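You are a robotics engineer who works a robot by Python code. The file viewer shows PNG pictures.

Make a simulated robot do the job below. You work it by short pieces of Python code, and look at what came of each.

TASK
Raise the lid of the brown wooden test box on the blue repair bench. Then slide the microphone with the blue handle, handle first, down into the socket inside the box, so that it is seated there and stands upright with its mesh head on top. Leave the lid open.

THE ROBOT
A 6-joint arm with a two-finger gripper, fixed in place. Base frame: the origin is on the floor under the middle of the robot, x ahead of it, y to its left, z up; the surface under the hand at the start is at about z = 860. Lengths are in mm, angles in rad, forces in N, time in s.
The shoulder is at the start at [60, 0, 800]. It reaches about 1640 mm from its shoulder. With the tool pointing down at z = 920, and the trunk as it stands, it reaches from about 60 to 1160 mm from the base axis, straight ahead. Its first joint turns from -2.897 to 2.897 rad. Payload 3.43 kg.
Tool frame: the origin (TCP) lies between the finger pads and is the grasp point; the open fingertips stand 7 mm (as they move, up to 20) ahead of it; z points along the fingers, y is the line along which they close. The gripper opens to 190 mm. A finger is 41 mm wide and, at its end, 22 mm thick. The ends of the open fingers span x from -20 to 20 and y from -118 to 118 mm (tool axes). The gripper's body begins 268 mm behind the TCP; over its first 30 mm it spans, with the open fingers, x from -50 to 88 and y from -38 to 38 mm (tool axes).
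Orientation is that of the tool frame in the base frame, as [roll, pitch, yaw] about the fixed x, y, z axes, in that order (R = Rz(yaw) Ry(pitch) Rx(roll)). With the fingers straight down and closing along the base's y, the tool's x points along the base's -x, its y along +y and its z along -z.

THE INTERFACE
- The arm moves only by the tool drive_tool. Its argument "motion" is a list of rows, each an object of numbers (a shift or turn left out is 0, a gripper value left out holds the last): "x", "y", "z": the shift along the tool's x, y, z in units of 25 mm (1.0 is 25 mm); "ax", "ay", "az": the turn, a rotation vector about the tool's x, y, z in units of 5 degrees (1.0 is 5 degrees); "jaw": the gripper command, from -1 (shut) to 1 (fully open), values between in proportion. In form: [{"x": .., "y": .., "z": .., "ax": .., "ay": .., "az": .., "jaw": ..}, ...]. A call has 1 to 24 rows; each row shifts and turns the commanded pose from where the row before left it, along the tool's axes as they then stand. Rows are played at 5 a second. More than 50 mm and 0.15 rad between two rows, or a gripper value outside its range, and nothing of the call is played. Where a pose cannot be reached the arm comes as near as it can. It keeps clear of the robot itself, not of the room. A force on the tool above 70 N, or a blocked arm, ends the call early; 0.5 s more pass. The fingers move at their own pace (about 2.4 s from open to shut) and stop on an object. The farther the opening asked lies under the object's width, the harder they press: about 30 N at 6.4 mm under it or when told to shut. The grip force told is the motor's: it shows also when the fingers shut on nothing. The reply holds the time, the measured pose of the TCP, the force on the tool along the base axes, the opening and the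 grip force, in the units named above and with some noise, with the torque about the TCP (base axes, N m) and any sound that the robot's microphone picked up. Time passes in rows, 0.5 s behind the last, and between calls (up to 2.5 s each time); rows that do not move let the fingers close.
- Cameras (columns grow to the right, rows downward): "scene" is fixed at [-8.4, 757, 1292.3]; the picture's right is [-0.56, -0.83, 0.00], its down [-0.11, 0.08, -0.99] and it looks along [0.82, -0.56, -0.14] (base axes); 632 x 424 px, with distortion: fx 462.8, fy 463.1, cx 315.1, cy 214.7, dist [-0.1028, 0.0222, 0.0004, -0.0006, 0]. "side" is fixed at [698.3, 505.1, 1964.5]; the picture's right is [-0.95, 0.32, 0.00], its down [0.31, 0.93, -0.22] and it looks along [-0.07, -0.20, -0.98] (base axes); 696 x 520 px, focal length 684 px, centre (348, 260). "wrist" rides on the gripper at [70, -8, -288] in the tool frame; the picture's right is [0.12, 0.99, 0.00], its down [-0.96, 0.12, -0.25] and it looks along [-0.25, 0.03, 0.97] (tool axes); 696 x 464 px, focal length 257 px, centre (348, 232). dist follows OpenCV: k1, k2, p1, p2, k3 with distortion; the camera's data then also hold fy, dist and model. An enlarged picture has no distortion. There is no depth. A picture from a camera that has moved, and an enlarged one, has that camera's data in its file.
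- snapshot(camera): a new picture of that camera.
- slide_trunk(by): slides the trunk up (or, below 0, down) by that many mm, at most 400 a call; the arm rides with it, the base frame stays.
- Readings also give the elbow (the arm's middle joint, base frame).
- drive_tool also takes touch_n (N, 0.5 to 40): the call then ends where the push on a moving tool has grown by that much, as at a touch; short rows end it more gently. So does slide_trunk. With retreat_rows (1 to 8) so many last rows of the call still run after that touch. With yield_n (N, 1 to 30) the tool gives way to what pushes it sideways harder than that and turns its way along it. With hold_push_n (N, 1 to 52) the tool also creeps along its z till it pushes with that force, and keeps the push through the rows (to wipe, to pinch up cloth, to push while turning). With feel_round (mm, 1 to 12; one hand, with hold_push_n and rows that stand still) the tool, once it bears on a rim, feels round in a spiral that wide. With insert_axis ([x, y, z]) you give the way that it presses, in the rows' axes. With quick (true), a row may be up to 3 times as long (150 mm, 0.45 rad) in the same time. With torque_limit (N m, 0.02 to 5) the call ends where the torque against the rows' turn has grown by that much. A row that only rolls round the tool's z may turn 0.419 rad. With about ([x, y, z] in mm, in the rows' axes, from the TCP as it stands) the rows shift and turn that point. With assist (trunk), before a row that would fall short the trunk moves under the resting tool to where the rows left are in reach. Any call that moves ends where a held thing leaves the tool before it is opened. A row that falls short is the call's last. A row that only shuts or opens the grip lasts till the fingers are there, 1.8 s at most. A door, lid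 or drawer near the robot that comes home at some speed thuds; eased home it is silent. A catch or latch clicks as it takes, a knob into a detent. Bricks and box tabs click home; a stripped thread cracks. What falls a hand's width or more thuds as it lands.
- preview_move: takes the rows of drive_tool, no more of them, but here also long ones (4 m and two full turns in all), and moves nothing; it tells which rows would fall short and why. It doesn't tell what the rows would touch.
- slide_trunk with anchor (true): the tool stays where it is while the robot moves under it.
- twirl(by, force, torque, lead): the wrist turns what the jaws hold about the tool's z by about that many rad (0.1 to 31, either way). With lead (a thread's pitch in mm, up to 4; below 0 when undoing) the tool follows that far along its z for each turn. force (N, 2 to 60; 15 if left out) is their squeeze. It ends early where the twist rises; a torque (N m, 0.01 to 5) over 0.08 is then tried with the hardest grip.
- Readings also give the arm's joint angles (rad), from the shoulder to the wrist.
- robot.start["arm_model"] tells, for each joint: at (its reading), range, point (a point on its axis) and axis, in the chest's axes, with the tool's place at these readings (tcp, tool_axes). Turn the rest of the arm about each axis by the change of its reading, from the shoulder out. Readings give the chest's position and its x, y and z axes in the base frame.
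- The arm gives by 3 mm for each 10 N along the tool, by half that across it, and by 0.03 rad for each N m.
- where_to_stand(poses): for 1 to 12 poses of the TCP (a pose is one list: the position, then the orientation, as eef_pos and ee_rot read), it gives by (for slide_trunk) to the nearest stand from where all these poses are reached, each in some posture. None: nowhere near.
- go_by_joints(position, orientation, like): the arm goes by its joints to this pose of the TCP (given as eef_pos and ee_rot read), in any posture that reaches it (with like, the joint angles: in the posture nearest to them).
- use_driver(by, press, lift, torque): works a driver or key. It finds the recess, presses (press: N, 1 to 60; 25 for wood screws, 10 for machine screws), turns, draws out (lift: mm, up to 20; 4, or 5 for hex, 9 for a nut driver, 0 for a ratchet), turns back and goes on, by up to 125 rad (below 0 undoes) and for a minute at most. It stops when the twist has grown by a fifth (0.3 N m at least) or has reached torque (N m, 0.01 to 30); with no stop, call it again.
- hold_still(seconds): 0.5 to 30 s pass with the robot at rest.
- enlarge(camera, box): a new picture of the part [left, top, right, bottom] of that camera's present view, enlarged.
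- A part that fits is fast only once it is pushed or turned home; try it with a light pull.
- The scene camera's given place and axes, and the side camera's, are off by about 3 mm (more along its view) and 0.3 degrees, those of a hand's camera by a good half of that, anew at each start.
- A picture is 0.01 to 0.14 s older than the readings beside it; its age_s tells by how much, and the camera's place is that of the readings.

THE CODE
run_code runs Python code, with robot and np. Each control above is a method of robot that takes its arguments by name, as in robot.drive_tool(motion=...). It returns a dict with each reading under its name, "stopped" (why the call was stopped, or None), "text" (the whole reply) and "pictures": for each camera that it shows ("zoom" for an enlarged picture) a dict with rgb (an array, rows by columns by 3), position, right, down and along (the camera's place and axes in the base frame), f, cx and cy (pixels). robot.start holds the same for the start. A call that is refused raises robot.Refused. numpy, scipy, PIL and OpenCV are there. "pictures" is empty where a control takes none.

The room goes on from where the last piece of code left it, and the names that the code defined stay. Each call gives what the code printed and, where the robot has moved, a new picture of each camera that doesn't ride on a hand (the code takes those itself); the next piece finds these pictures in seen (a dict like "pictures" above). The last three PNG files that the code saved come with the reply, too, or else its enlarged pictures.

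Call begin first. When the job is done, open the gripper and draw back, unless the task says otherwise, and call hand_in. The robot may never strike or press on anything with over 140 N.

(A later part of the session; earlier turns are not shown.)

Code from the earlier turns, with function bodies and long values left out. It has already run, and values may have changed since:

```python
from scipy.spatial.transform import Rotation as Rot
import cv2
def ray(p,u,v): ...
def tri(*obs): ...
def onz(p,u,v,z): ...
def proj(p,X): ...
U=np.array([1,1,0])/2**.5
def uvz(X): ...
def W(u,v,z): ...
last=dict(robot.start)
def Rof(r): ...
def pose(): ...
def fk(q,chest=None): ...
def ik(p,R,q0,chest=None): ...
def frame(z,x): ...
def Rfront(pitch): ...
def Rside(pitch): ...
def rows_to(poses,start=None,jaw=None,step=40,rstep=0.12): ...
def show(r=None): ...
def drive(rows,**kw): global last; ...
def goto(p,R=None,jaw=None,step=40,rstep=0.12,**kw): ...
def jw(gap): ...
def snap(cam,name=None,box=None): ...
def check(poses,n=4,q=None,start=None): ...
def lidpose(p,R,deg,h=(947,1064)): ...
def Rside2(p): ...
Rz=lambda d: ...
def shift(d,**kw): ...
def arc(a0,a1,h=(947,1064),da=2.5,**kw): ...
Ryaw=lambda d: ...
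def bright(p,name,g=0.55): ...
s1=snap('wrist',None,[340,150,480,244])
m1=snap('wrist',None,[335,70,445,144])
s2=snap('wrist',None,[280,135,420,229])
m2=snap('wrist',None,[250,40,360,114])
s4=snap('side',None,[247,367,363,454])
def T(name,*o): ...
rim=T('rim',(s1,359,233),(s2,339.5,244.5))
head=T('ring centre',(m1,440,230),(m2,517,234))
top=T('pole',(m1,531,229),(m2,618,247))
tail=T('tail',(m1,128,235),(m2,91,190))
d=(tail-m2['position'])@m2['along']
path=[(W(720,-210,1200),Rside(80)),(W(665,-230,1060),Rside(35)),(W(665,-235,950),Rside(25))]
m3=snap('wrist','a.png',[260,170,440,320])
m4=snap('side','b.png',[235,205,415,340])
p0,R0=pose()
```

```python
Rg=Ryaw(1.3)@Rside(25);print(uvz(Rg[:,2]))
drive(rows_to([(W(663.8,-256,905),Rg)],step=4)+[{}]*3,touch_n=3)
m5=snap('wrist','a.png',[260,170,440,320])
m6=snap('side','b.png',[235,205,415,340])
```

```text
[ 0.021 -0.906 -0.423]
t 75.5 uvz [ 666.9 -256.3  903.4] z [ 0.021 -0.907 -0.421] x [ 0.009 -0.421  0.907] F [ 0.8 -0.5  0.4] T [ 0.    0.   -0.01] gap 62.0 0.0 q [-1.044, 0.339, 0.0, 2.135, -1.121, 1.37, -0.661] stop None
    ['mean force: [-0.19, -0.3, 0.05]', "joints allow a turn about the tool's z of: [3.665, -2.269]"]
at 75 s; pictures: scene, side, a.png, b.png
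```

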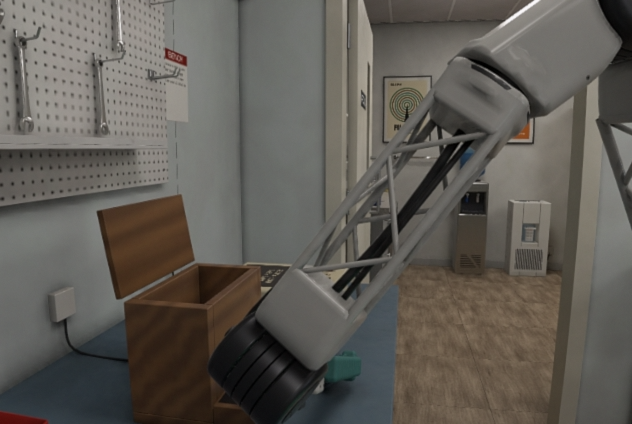

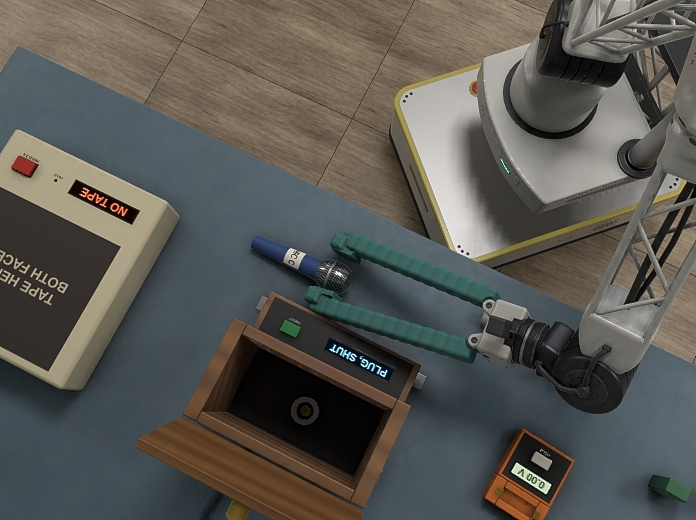

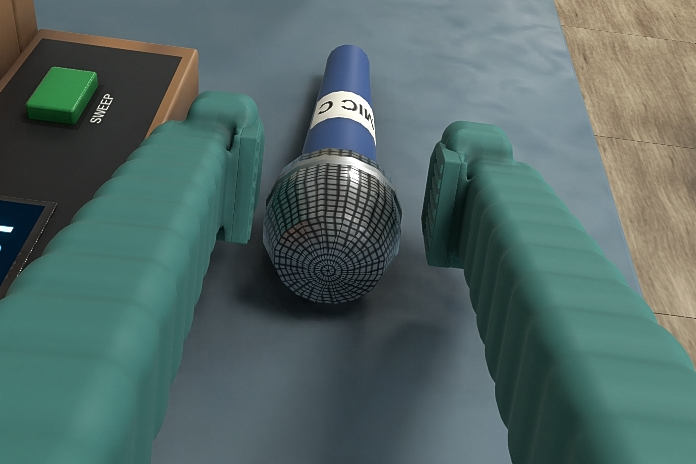

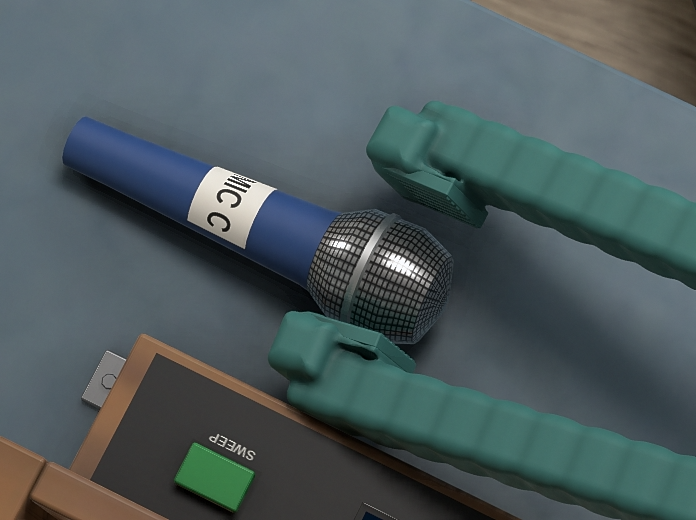

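```python
shift(W(-2,0,0))
shift(W(0,-0.5,-13),step=3,touch_n=3,rest=3)
m5=snap('wrist','a.png',[260,150,440,300])
m6=snap('side','b.png',[235,205,415,340])
m7=snap('scene','c.png',[280,320,400,410])
```

```text
t 75.8 uvz [ 662.6 -257.6  904.3] z [ 0.022 -0.908 -0.419] x [ 0.007 -0.419  0.908] F [-0.2 -0.2 -0.1] T [ 0.04 -0.01  0.04] gap 62.0 0.0 q [-1.045, 0.337, 0.0, 2.138, -1.121, 1.37, -0.658] stop None
    ["joints allow a turn about the tool's z of: [3.665, -2.269]"]
t 77.6 uvz [ 662.  -256.1  891. ] z [ 0.022 -0.907 -0.421] x [ 0.009 -0.421  0.907] F [ 0.4 -0.3 -0.5] T [-0.   -0.06  0.01] gap 62.0 0.0 q [-1.045, 0.351, 0.0, 2.15, -1.124, 1.36, -0.635] stop None
    ['mean force: [-0.23, 0.03, -0.25]', "joints allow a turn about the tool's z of: [3.665, -2.269]"]
at 78 s; pictures: scene, side, a.png, b.png, c.png
```

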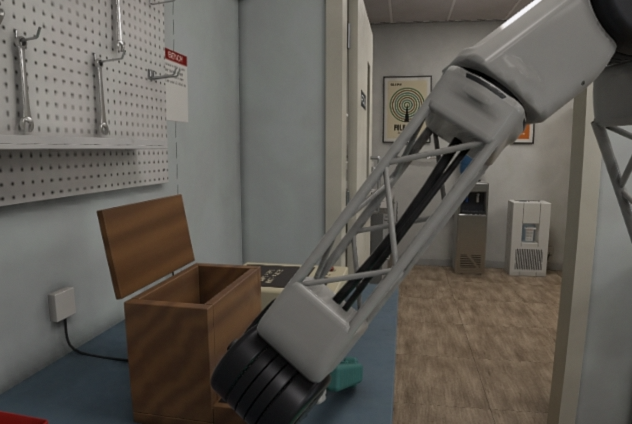

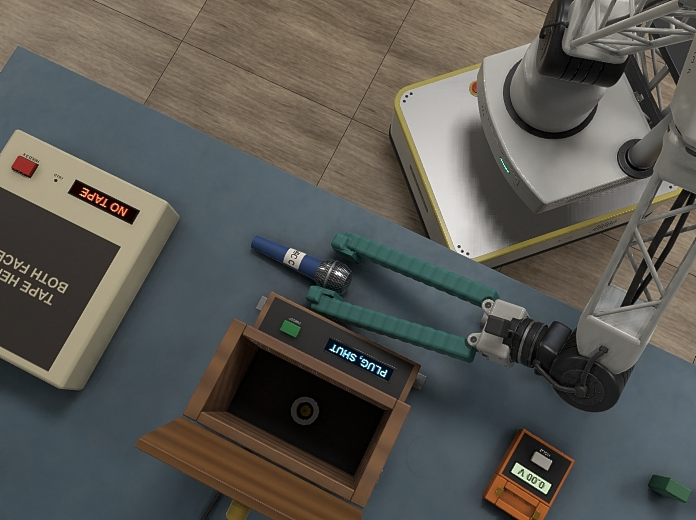

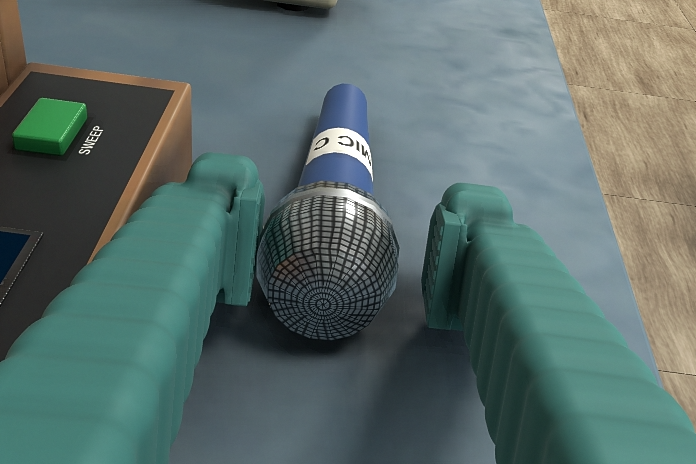

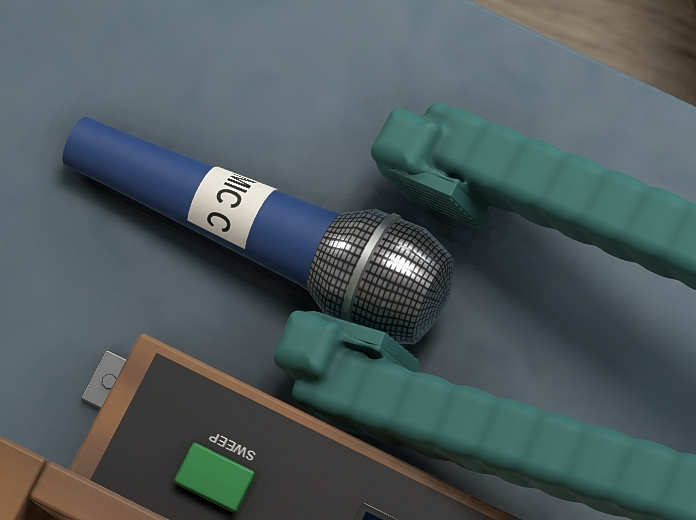

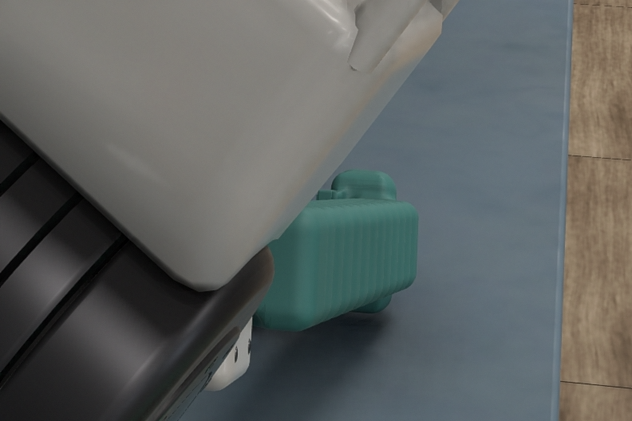

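```python
shift(W(1.8,-1,-2),step=1.5,touch_n=3,rest=2)
drive([{'jaw':jw(54)}]+[{}]*2)
drive([{'jaw':-1}]+[{}]*4)
m5=snap('wrist','a.png',[260,150,440,300])
m6=snap('side','b.png',[235,205,415,340])
```

```text
t 78.8 uvz [ 664.3 -256.8  890.3] z [ 0.022 -0.907 -0.421] x [ 0.009 -0.421  0.907] F [-0.5  0.9  0.4] T [-0.01 -0.01  0.01] gap 62.0 0.1 q [-1.042, 0.354, 0.0, 2.147, -1.127, 1.358, -0.634] stop None
    ['mean force: [0.24, -0.04, -0.01]', "joints allow a turn about the tool's z of: [3.491, -2.269]"]
t 80.0 uvz [ 664.6 -256.6  890.1] z [ 0.02  -0.908 -0.419] x [ 0.008 -0.418  0.908] F [ 0.4  0.1 -0.2] T [0.03 0.   0.03] gap 53.9 0.2 q [-1.044, 0.356, 0.0, 2.147, -1.127, 1.358, -0.634] stop None
    ['mean force: [0.06, 0.14, 0.01]', "joints allow a turn about the tool's z of: [3.491, -2.269]"]
t 81.8 uvz [ 664.  -257.   889.9] z [ 0.024 -0.906 -0.423] x [ 0.01  -0.423  0.906] F [ 0.3 -0.7  0.2] T [ 0.05 -0.02  0.04] gap 49.9 28.9 q [-1.042, 0.354, 0.0, 2.149, -1.127, 1.356, -0.634] stop None
    ['mean force: [0.54, -0.23, 0.64]', "joints allow a turn about the tool's z of: [3.491, -2.269]"]
at 82 s; pictures: scene, side, a.png, b.png
```

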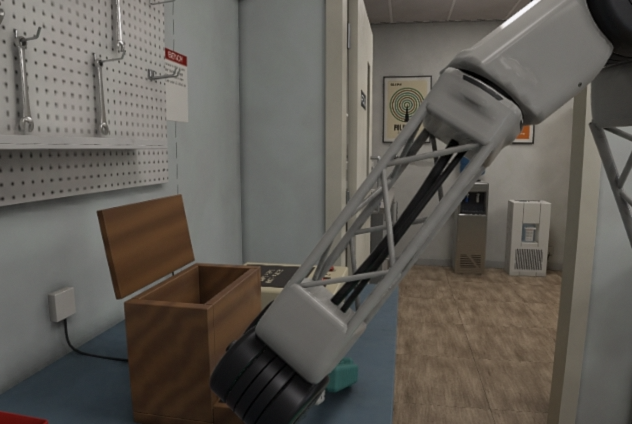

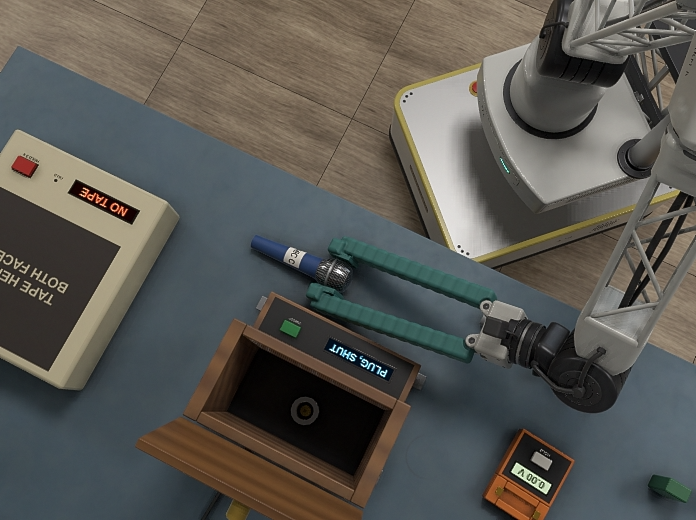

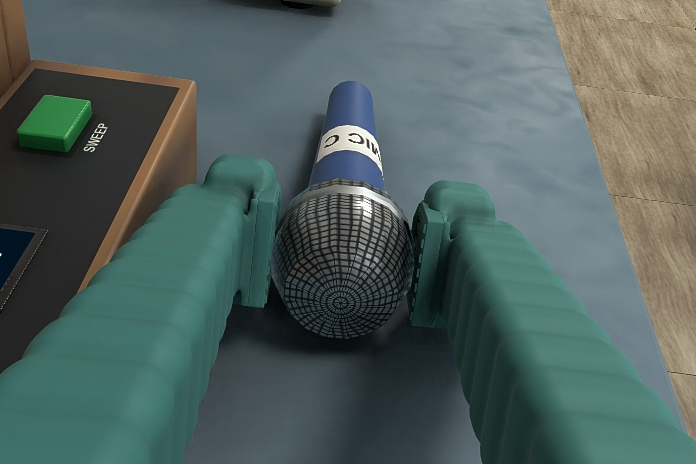

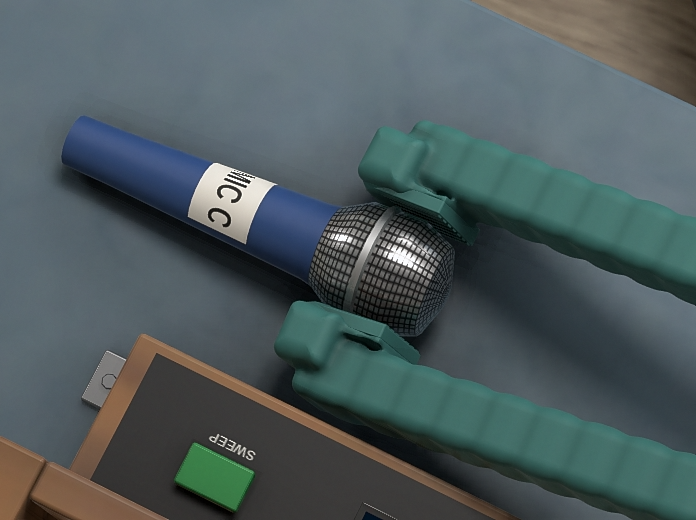

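```python
shift(W(0,0,20),step=4,rest=4)
m5=snap('wrist','a.png',[260,150,440,300])
m6=snap('side','b.png',[235,205,415,340])
```

```text
t 83.7 uvz [ 666.1 -257.8  909.5] z [ 0.021 -0.908 -0.419] x [ 0.009 -0.419  0.908] F [-0.6 -0.3 -2.9] T [0.09 0.04 0.02] gap 49.9 29.3 q [-1.044, 0.333, 0.0, 2.131, -1.121, 1.375, -0.67] stop None
    ['mean force: [-0.4, 0.02, -2.89]', "joints allow a turn about the tool's z of: [3.665, -2.269]"]
at 84 s; pictures: scene, side, a.png, b.png
```

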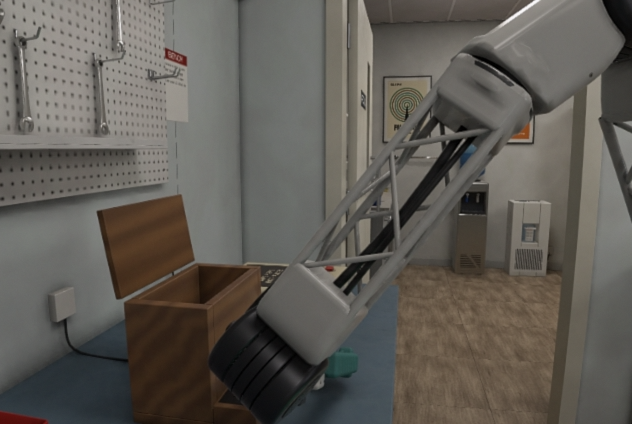

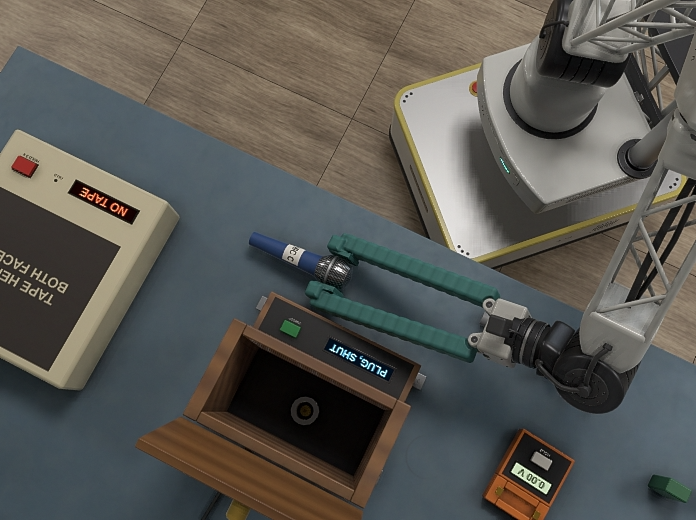

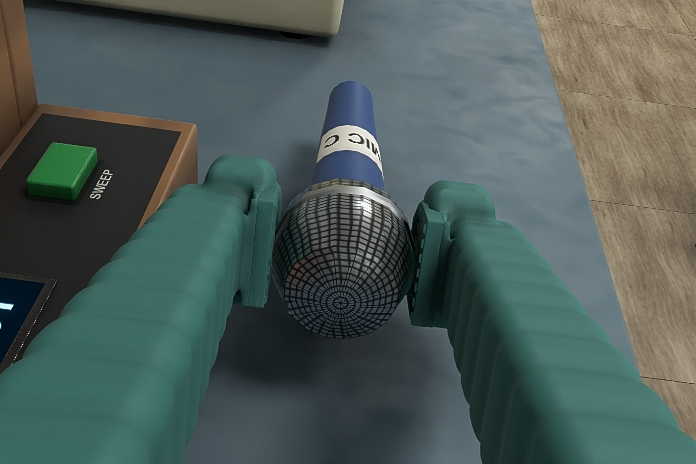

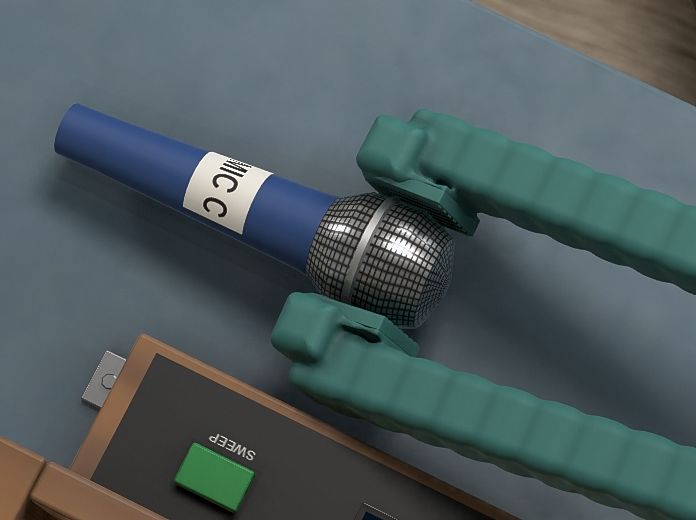

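```python
p0,R0=pose()
tailW=W(668.5,-399.5,892)
tail_t=R0.T@(tailW-p0);print(tail_t)
path=[]
for k,pit in enumerate([35,45,55,65,75,85]):
    R=Rside(pit);path.append((W(664,-395+6*k,895+3*k)-R@tail_t,R))
path.append((W(650,-260,1110),Rfront(71)))
check(path,n=1)
drive(rows_to(path,step=20,rstep=0.07)+[{}]*4)
h1=snap('wrist','a.png',[260,130,440,280])
print(uvz(pose()[0]))
```

```text
[ 43.548   0.838 135.98 ]
[-0.98  0.24  0.    2.04 -0.98  1.31 -0.87] 0.0 elbow [ 255.   -0. 1475.] wrist [ 665.   81. 1175.]
[-0.9   0.17  0.    1.96 -0.83  1.26 -1.08] 0.0 elbow [ 209.  -23. 1489.] wrist [ 665.   31. 1257.]
[-0.8   0.12  0.    1.87 -0.65  1.24 -1.3 ] 0.0 elbow [ 179.  -40. 1496.] wrist [ 665.  -31. 1327.]
[-0.69  0.11  0.    1.78 -0.46  1.24 -1.52] 0.0 elbow [ 165.  -55. 1498.] wrist [ 665. -105. 1385.]
[-0.56  0.11  0.    1.68 -0.27  1.29 -1.73] 0.0 elbow [ 168.  -71. 1497.] wrist [ 665. -186. 1428.]
[-0.43  0.15  0.    1.59 -0.08  1.37 -1.91] 0.0 elbow [ 184.  -95. 1493.] wrist [ 665. -274. 1455.]
[-0.35 -0.06  0.    1.74  0.15  1.17 -0.47] 0.0 elbow [  48.  -44. 1509.] wrist [ 515. -260. 1502.]
t 93.3 uvz [ 649.1 -259.  1110.2] z [ 0.326  0.001 -0.945] x [-0.945  0.001 -0.326] F [-0.4 -0.7 -3.5] T [0.01 0.02 0.01] gap 49.9 28.6 q [-0.351, -0.061, 0.0, 1.738, 0.152, 1.166, -0.473] stop None
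    ['mean force: [-0.15, 0.04, -2.91]', "joints allow a turn about the tool's z of: [3.491, -2.443]"]
[ 649.053 -259.013 1110.2  ]
at 93 s; pictures: scene, side, a.png
```

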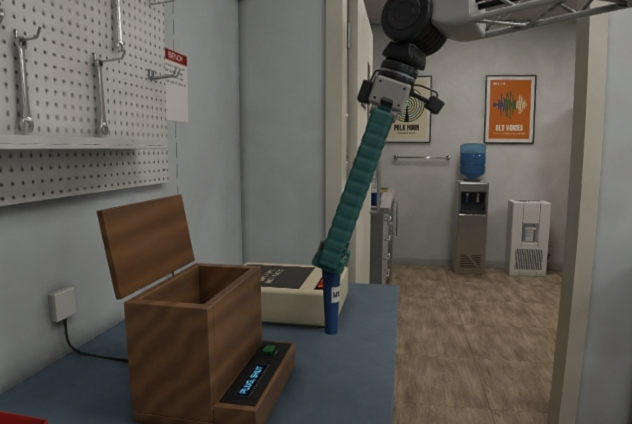

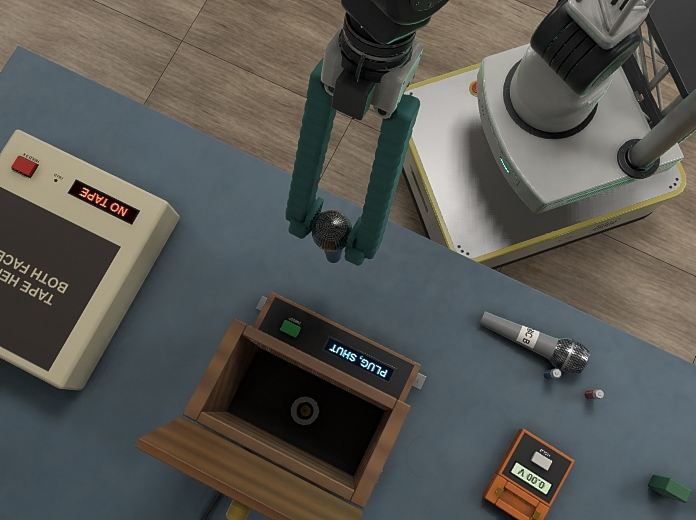

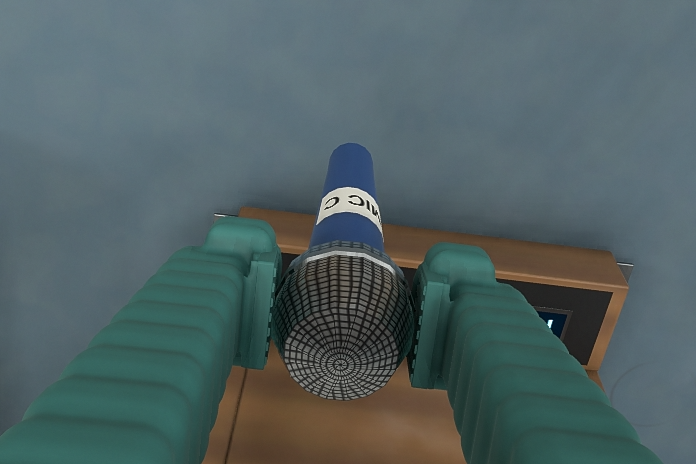

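```python
h2=snap('scene','a.png',[255,235,410,339])
h3=snap('side','b.png',[275,192,391,279])
def seg(p):
    hsv=cv2.cvtColor(p['rgb'],cv2.COLOR_RGB2HSV).astype(int)
    return (hsv[...,0]>106)&(hsv[...,0]<125)&(hsv[...,1]>120)
for nm,p_ in [('scene',h2),('wrist',h1),('side',h3)]:
    m=seg(p_);print(nm)
    ys=np.where(m.sum(1)>8)[0]
    if len(ys):
        for y in list(ys[::max(1,len(ys)//10)])+[ys[-1]]:
            xs=np.where(m[y])[0];print(y,xs.min(),xs.max(),len(xs))
```

```text
scene
144 278 288 11
169 280 343 64
194 283 342 60
219 281 309 29
244 282 309 28
269 283 338 34
294 284 337 54
319 285 335 51
344 286 334 49
369 262 333 50
394 287 332 46
400 300 320 21
wrist
144 344 358 15
152 333 368 36
160 331 371 41
168 330 371 42
176 329 372 44
184 327 373 47
214 339 357 19
222 324 370 47
230 318 376 59
238 319 379 61
245 371 379 9
side
at 93 s; pictures: a.png, b.png
```

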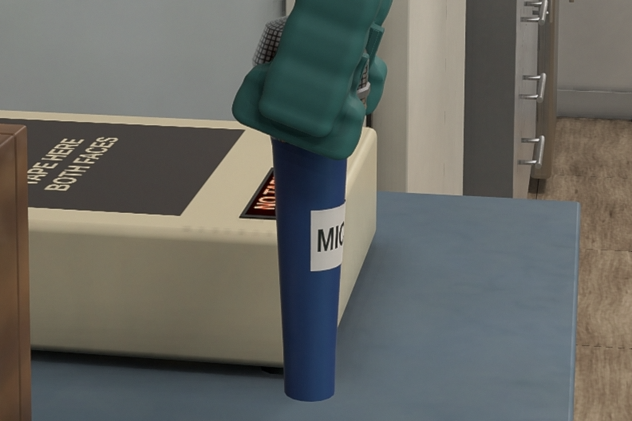

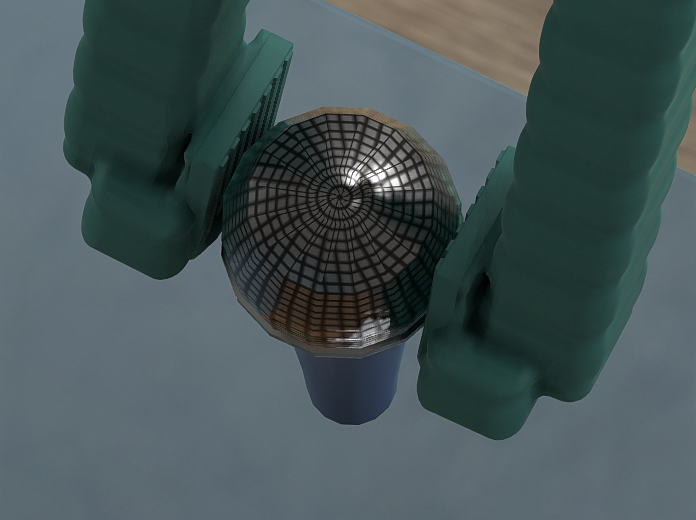

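```python
p0,R0=pose()
tl=T('tail scene+side',(h2,309.5,393),(h3,353,381))
tl2=T('tail wrist+scene',(h2,309.5,393),(h1,351,163))
tl3=T('tail wrist+side',(h3,353,381),(h1,351,163))
po=T('pole wrist+side',(h3,339,198),(h1,340,364))
def plane(p,a,b):
    n=np.cross(ray(p,*a)[1],ray(p,*b)[1]);return n/np.linalg.norm(n)
n1=plane(h2,(311.5,169),(309.7,394));n2=plane(h3,(339,198),(353,381));n3=plane(h1,(340,364),(351,163))
for a,b in [(n1,n2),(n1,n3)]:
    m=np.cross(a,b);m/=np.linalg.norm(m);m*=-np.sign(m[2]);print('axis',uvz(m),R0.T@m)
print('side only: pole',uvz(onz(h3,339,198,p0[2]+30)),'tail',uvz(onz(h3,353,381,p0[2]-143)))
print('wrist only: pole',uvz(onz(h1,340,364,p0[2]+30)),'tail',uvz(onz(h1,351,163,p0[2]-143)))
print(uvz(p0))
```

```text
tail scene+side [ 654.3 -257.6  962.5] [1.8, 1.8]
tail wrist+scene [ 652.4 -260.1  961.8] [0.5, 0.5]
tail wrist+side [ 654.7 -259.   954.2] [0.9, 0.9]
pole wrist+side [ 655.7 -258.  1134. ] [1.1, 1.1]
axis [ 0.003 -0.002 -1.   ] [ 0.323 -0.003  0.946]
axis [ 0.004 -0.004 -1.   ] [ 0.322 -0.006  0.947]
side only: pole [ 656.948 -255.987 1140.2  ] tail [ 657.068 -256.581  967.2  ]
wrist only: pole [ 651.317 -259.317 1140.2  ] tail [ 649.657 -260.234  967.2  ]
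[ 649.053 -259.013 1110.2  ]
at 93 s; pictures: none, as the robot has not moved
```

```python
Ri=Rfront(71)
path=[(W(660,-240,1255),Ri),(W(872,-197.5,1255),Ri),(W(872,-197.5,1235),Ri)]
check(path+[(W(872,-197.5,1030),Ri)],n=1)
drive(rows_to(path,step=25)+[{}]*3)
drive(rows_to([(W(872,-197.5,1160),Ri)],step=10)+[{}]*3,touch_n=4)
h3=snap('side','b.png',[247,357,363,444])
h1=snap('wrist','a.png',[260,130,440,280])
```

```text
[-0.4  -0.03  0.    1.42  0.12  1.44 -0.39] 0.0 elbow [  66.  -52. 1508.] wrist [ 525. -240. 1647.]
[-0.57  0.26  0.    1.06  0.07  1.5  -0.21] 0.0 elbow [ 265.  -92. 1471.] wrist [ 737. -198. 1647.]
[-0.57  0.25  0.    1.11  0.07  1.46 -0.22] 0.0 elbow [ 257.  -90. 1474.] wrist [ 737. -198. 1627.]
[-0.57  0.22  0.    1.56  0.08  1.04 -0.25] 0.0 elbow [ 238.  -86. 1480.] wrist [ 737. -198. 1422.]
t 97.2 uvz [ 872.4 -195.4 1233.8] z [ 0.326  0.001 -0.945] x [-0.945  0.001 -0.326] F [ 0.7 -0.3 -3.2] T [0.05 0.04 0.03] gap 49.9 28.8 q [-0.567, 0.25, 0.0, 1.112, 0.073, 1.457, -0.215] stop None
    ['mean force: [0.32, 0.17, -3.46]', "joints allow a turn about the tool's z of: [3.142, -2.793]"]
t 100.9 uvz [ 870.1 -200.3 1159.7] z [ 0.326 -0.006 -0.945] x [-0.945 -0.002 -0.326] F [-0.2  0.2 -2.9] T [-0.01 -0.04  0.02] gap 49.9 28.5 q [-0.565, 0.22, 0.0, 1.304, 0.068, 1.292, -0.23] stop None
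    ['mean force: [0.11, 0.14, -2.85]', "joints allow a turn about the tool's z of: [3.142, -2.793]"]
at 101 s; pictures: scene, side, b.png, a.png
```

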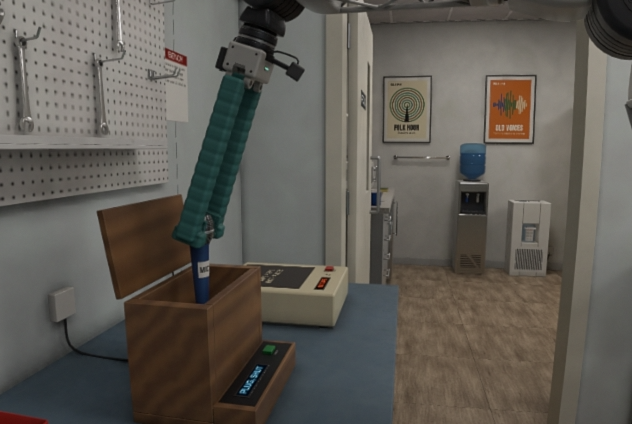

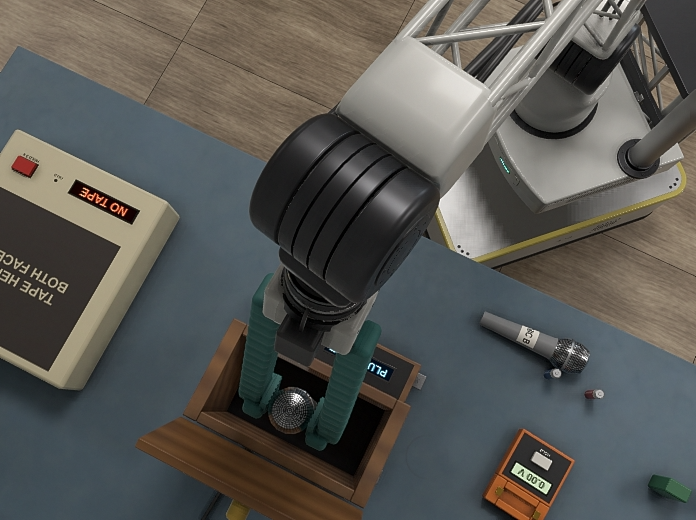

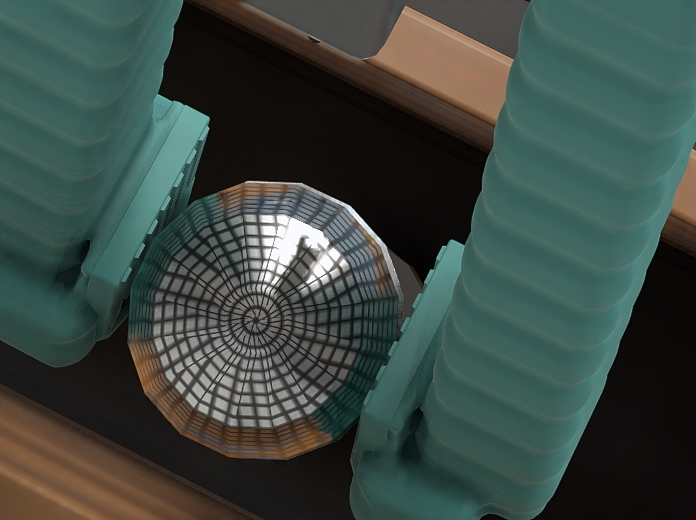

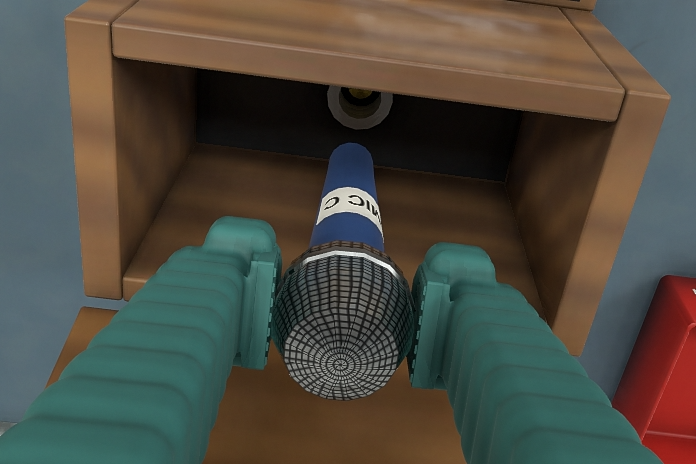

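```python
p0,R0=pose()
print('TCP',uvz(p0))
print('pole (side)',uvz(onz(h3,255,319,p0[2]+24)),'socket (side)',uvz(onz(s4,346,262,905)))
print('tail (wrist)',uvz(onz(h1,351,163,p0[2]-148)),'pole (wrist)',uvz(onz(h1,340,364,p0[2]+24)))
for z in (900,905,910,915): print(z,uvz(onz(h1,360,99,z)),uvz(onz(s2,339.5,244.5,z)),uvz(onz(s1,359,233,z)))
h4=snap('wrist',None,[315,138,385,198]);bright(h4,'a.png')
h2=snap('scene','b.png',[130,205,280,310])
```

```text
TCP [ 870.095 -200.323 1159.7  ]
pole (side) [ 879.267 -195.519 1183.7  ] socket (side) [ 879.726 -195.597  905.   ]
tail (wrist) [ 873.272 -201.812 1011.7  ] pole (wrist) [ 876.954 -199.084 1183.7  ]
900 [ 874.839 -199.755  900.   ] [ 874.817 -198.808  900.   ] [ 874.149 -200.642  900.   ]
905 [ 873.223 -199.83   905.   ] [ 873.603 -198.861  905.   ] [ 873.677 -199.634  905.   ]
910 [ 871.606 -199.905  910.   ] [ 872.389 -198.914  910.   ] [ 873.205 -198.625  910.   ]
915 [ 869.99 -199.98  915.  ] [ 871.175 -198.968  915.   ] [ 872.733 -197.617  915.   ]
at 101 s; pictures: a.png, b.png
```

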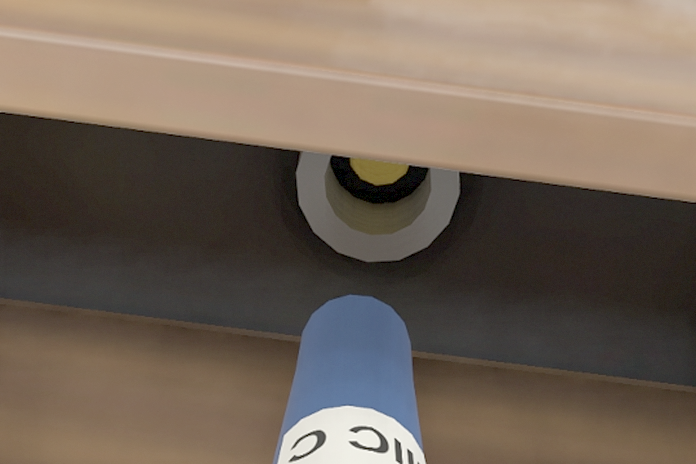

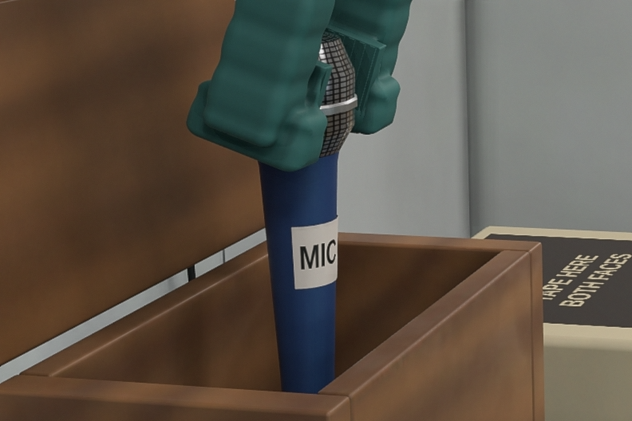

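```python
p0,R0=pose()
R1=Rot.from_rotvec(U*0.007).as_matrix()@R0
drive(rows_to([(p0+W(0.3,0,-92),R1)],step=6)+[{}]*3,touch_n=3)
h3=snap('side','b.png',[247,357,363,444])
h1=snap('wrist',None,[260,130,440,280]);bright(h1,'a.png',.7)
p0,R0=pose()
print('tail',uvz(onz(h1,351,163,p0[2]-148)),'socket px',proj(h1,W(873.4,-199.5,905)))
print('pole px expected if aligned',proj(h3,W(879.7,-195.6,p0[2]+24)))
```

```text
t 105.3 uvz [ 871.2 -200.7 1067.8] z [ 0.324  0.002 -0.946] x [-0.946 -0.001 -0.324] F [ 0.2 -0.4 -2.5] T [0.01 0.01 0.  ] gap 49.9 29.3 q [-0.56, 0.216, 0.0, 1.487, 0.084, 1.119, -0.25] stop None
    ['mean force: [-0.01, 0.15, -3.09]', "joints allow a turn about the tool's z of: [3.142, -2.618]"]
tail [ 873.467 -200.641  919.8  ] socket px [353.782 152.832]
pole px expected if aligned [290.359 320.955]
at 105 s; pictures: scene, side, b.png, a.png
```

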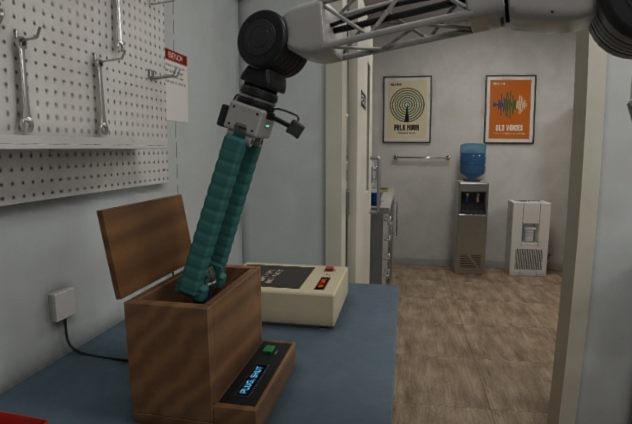

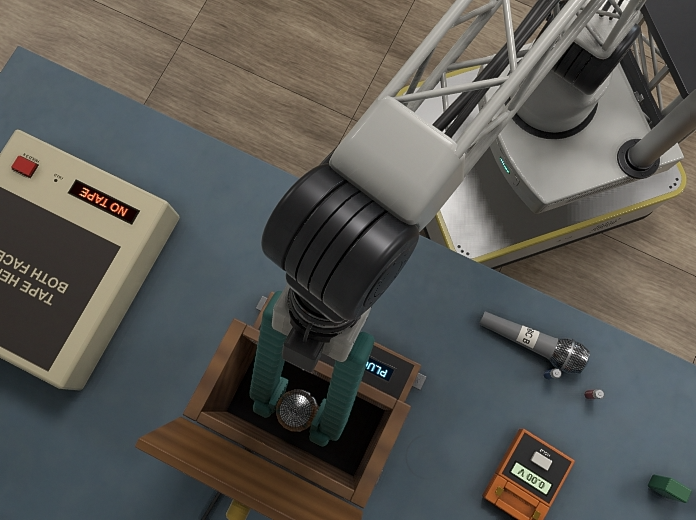

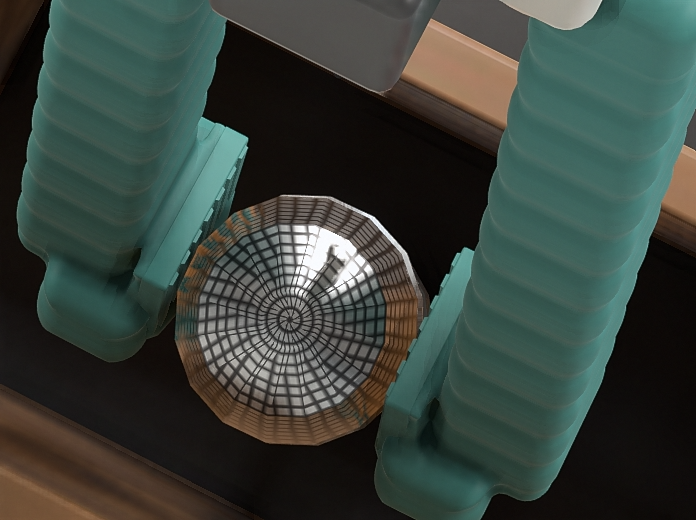

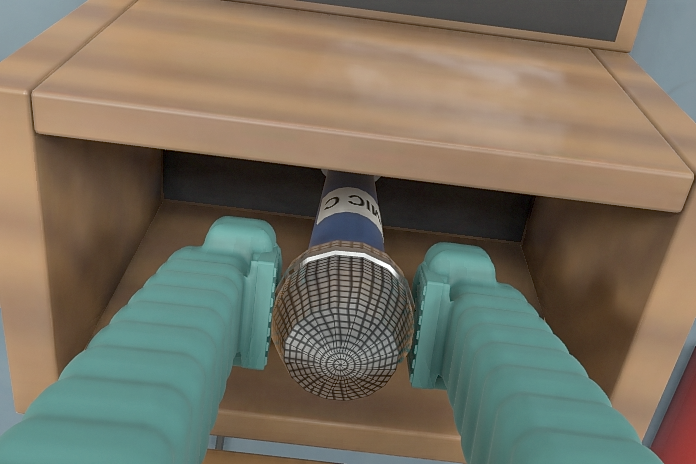

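```python
shift(W(0,0.3,-24),step=2,touch_n=4,rest=2)
if not last['stopped']:
    shift(W(0,0,-24),step=1.2,touch_n=4,rest=2)
h3=snap('side','b.png',[240,310,440,460])
h1=snap('wrist',None,[260,130,440,280]);bright(h1,'a.png',.7)
print('tail z',pose()[0][2]-148)
```

```text
t 108.5 uvz [ 870.2 -198.6 1043.6] z [ 0.324  0.002 -0.946] x [-0.946 -0.001 -0.324] F [ 0.1 -0.6 -2. ] T [0.   0.03 0.01] gap 49.9 29.3 q [-0.56, 0.216, 0.0, 1.531, 0.086, 1.073, -0.253] stop None
    ['mean force: [0.01, -0.24, -2.76]', "joints allow a turn about the tool's z of: [3.142, -2.618]"]
t 113.1 uvz [ 870.4 -200.7 1024.7] z [ 0.326  0.004 -0.945] x [-0.945 -0.001 -0.326] F [ 0.4  0.1 -1.7] T [ 0.04 -0.02 -0.02] gap 49.9 29.3 q [-0.56, 0.22, 0.0, 1.566, 0.089, 1.035, -0.258] stop stopped in row 20: the force on the tool changed by as much as was asked; the commanded pose now lies on the row's line, as far along as the tool got
    ["joints allow a turn about the tool's z of: [3.142, -2.618]", "stopped in row 20: the force on the tool changed by as much as was asked; the commanded pose now lies on the row's line, as far along as the tool got"]
tail z 876.7
at 113 s; pictures: scene, side, b.png, a.png
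```

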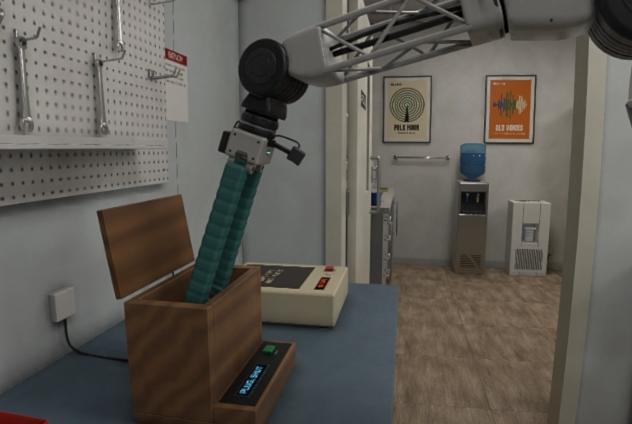

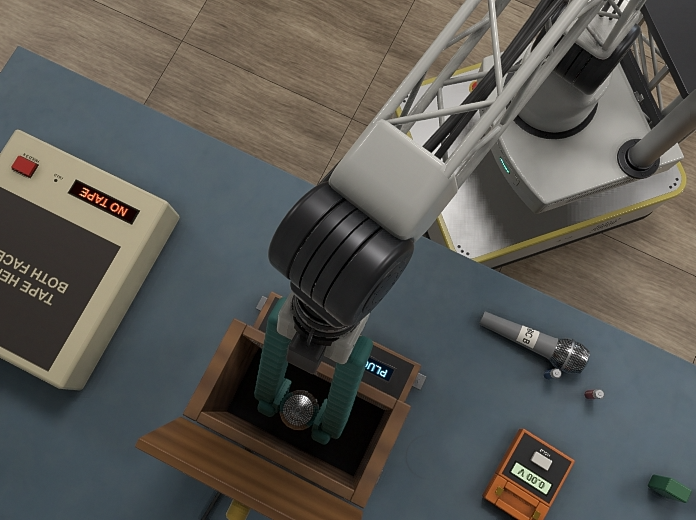

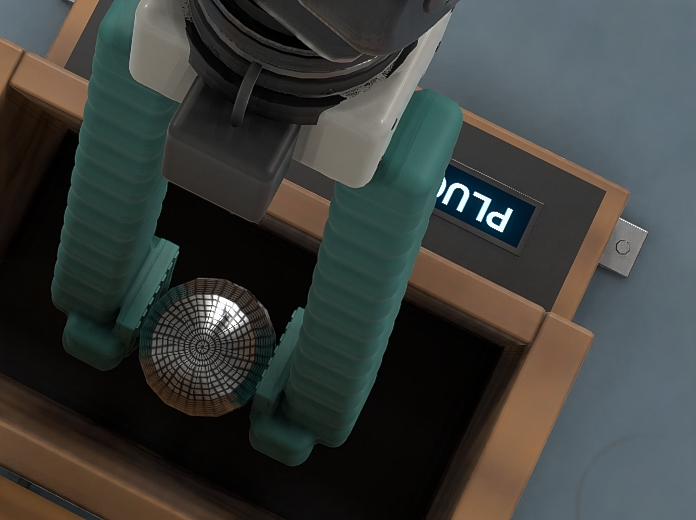

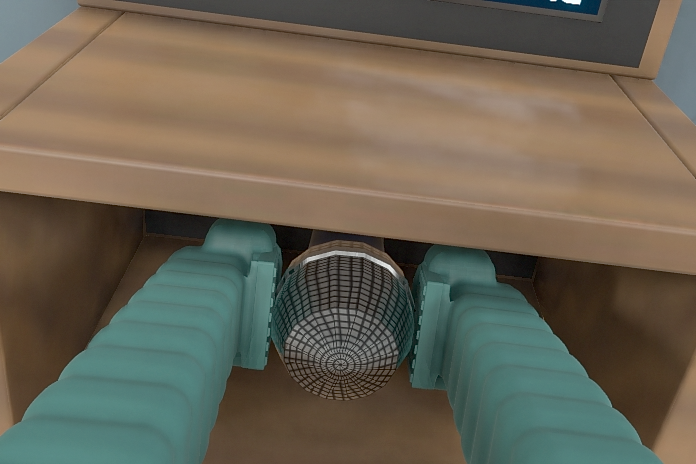

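```python
for i in range(7):
    r=shift(W(0,0,-1),rest=4)
    f=r['mean force']
    if f[2]>8 or r['stopped']: break
```

```text
t 114.1 uvz [ 869.9 -200.8 1024.6] z [ 0.329  0.005 -0.944] x [-0.944 -0.001 -0.329] F [1.1 0.5 1.4] T [ 0.08 -0.13  0.01] gap 49.9 29.0 q [-0.559, 0.216, 0.0, 1.571, 0.091, 1.03, -0.262] stop None
    ['mean force: [0.24, 0.79, 0.05]', "joints allow a turn about the tool's z of: [3.142, -2.618]"]
t 115.2 uvz [ 870.  -200.8 1024.6] z [ 0.328  0.003 -0.945] x [-0.945 -0.001 -0.328] F [ 0.4 -0.1  2. ] T [ 0.06 -0.08 -0.02] gap 49.9 28.9 q [-0.559, 0.218, 0.0, 1.569, 0.091, 1.031, -0.26] stop None
    ['mean force: [0.42, 0.55, 3.1]', "joints allow a turn about the tool's z of: [3.142, -2.618]"]
t 116.3 uvz [ 870.  -200.8 1024.6] z [ 0.328  0.003 -0.945] x [-0.945 -0.001 -0.328] F [0.6 0.1 5.8] T [ 0.08 -0.09 -0.02] gap 49.9 28.7 q [-0.559, 0.218, 0.0, 1.569, 0.091, 1.031, -0.26] stop None
    ['mean force: [0.07, 0.07, 4.92]', "joints allow a turn about the tool's z of: [3.142, -2.618]"]
t 117.4 uvz [ 870.1 -200.7 1024.6] z [ 0.328  0.003 -0.945] x [-0.945 -0.001 -0.328] F [0.6 0.1 5. ] T [ 0.07  0.01 -0.02] gap 49.9 28.4 q [-0.559, 0.218, 0.0, 1.569, 0.089, 1.031, -0.26] stop None
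    ['mean force: [0.45, -0.17, 5.41]', "joints allow a turn about the tool's z of: [3.142, -2.618]"]
t 118.5 uvz [ 870.  -200.7 1024.6] z [ 0.328  0.003 -0.945] x [-0.945 -0.001 -0.328] F [ 0.4 -0.2  9.7] T [ 0.04 -0.03  0.02] gap 49.9 28.7 q [-0.559, 0.218, 0.0, 1.569, 0.091, 1.031, -0.26] stop None
    ['mean force: [0.19, 0.04, 8.94]', "joints allow a turn about the tool's z of: [3.142, -2.618]"]
at 119 s; pictures: scene, side
```

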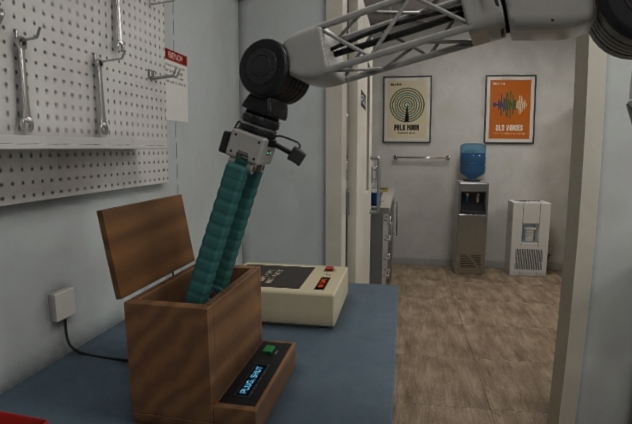

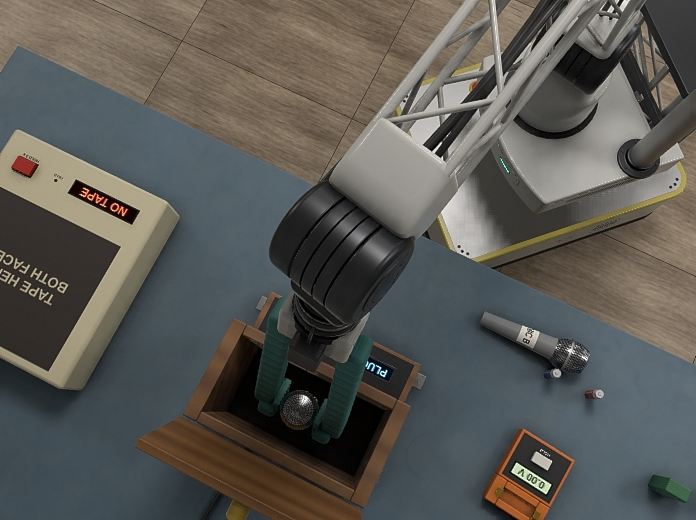

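```python
shift(W(0,0,3.5),step=1.2,rest=3)
drive([{'jaw':jw(58)}]+[{}]*2)
drive([{'jaw':jw(80)}]+[{}]*4)
h3=snap('side','b.png',[247,357,363,444])
h1=snap('wrist',None,[260,130,440,280]);bright(h1,'a.png',.7)
```

```text
t 119.8 uvz [ 870.2 -200.7 1024.7] z [ 0.324  0.004 -0.946] x [-0.946 -0.    -0.324] F [1.3 1.3 0.8] T [ 0.05 -0.04 -0.03] gap 49.9 28.7 q [-0.56, 0.218, 0.0, 1.567, 0.089, 1.033, -0.258] stop None
    ['mean force: [0.29, -0.15, 0.42]', "joints allow a turn about the tool's z of: [3.142, -2.618]"]
t 121.0 uvz [ 870.  -200.7 1023.4] z [ 0.324  0.004 -0.946] x [-0.946 -0.    -0.324] F [ 0.7 -0.8 -0.6] T [-0.02 -0.05  0.03] gap 58.0 0.0 q [-0.56, 0.22, 0.0, 1.569, 0.089, 1.031, -0.258] stop None
    ['mean force: [0.11, 0.0, 0.46]', "joints allow a turn about the tool's z of: [3.142, -2.618]"]
t 122.8 uvz [ 870.2 -200.6 1023.1] z [ 0.324  0.004 -0.946] x [-0.946 -0.    -0.324] F [-0.1 -0.3  0. ] T [ 0.02 -0.01  0.01] gap 80.1 0.1 q [-0.56, 0.22, 0.0, 1.569, 0.089, 1.031, -0.258] stop None
    ['mean force: [0.03, -0.02, -0.16]', "joints allow a turn about the tool's z of: [3.142, -2.618]"]
at 123 s; pictures: scene, side, b.png, a.png
```

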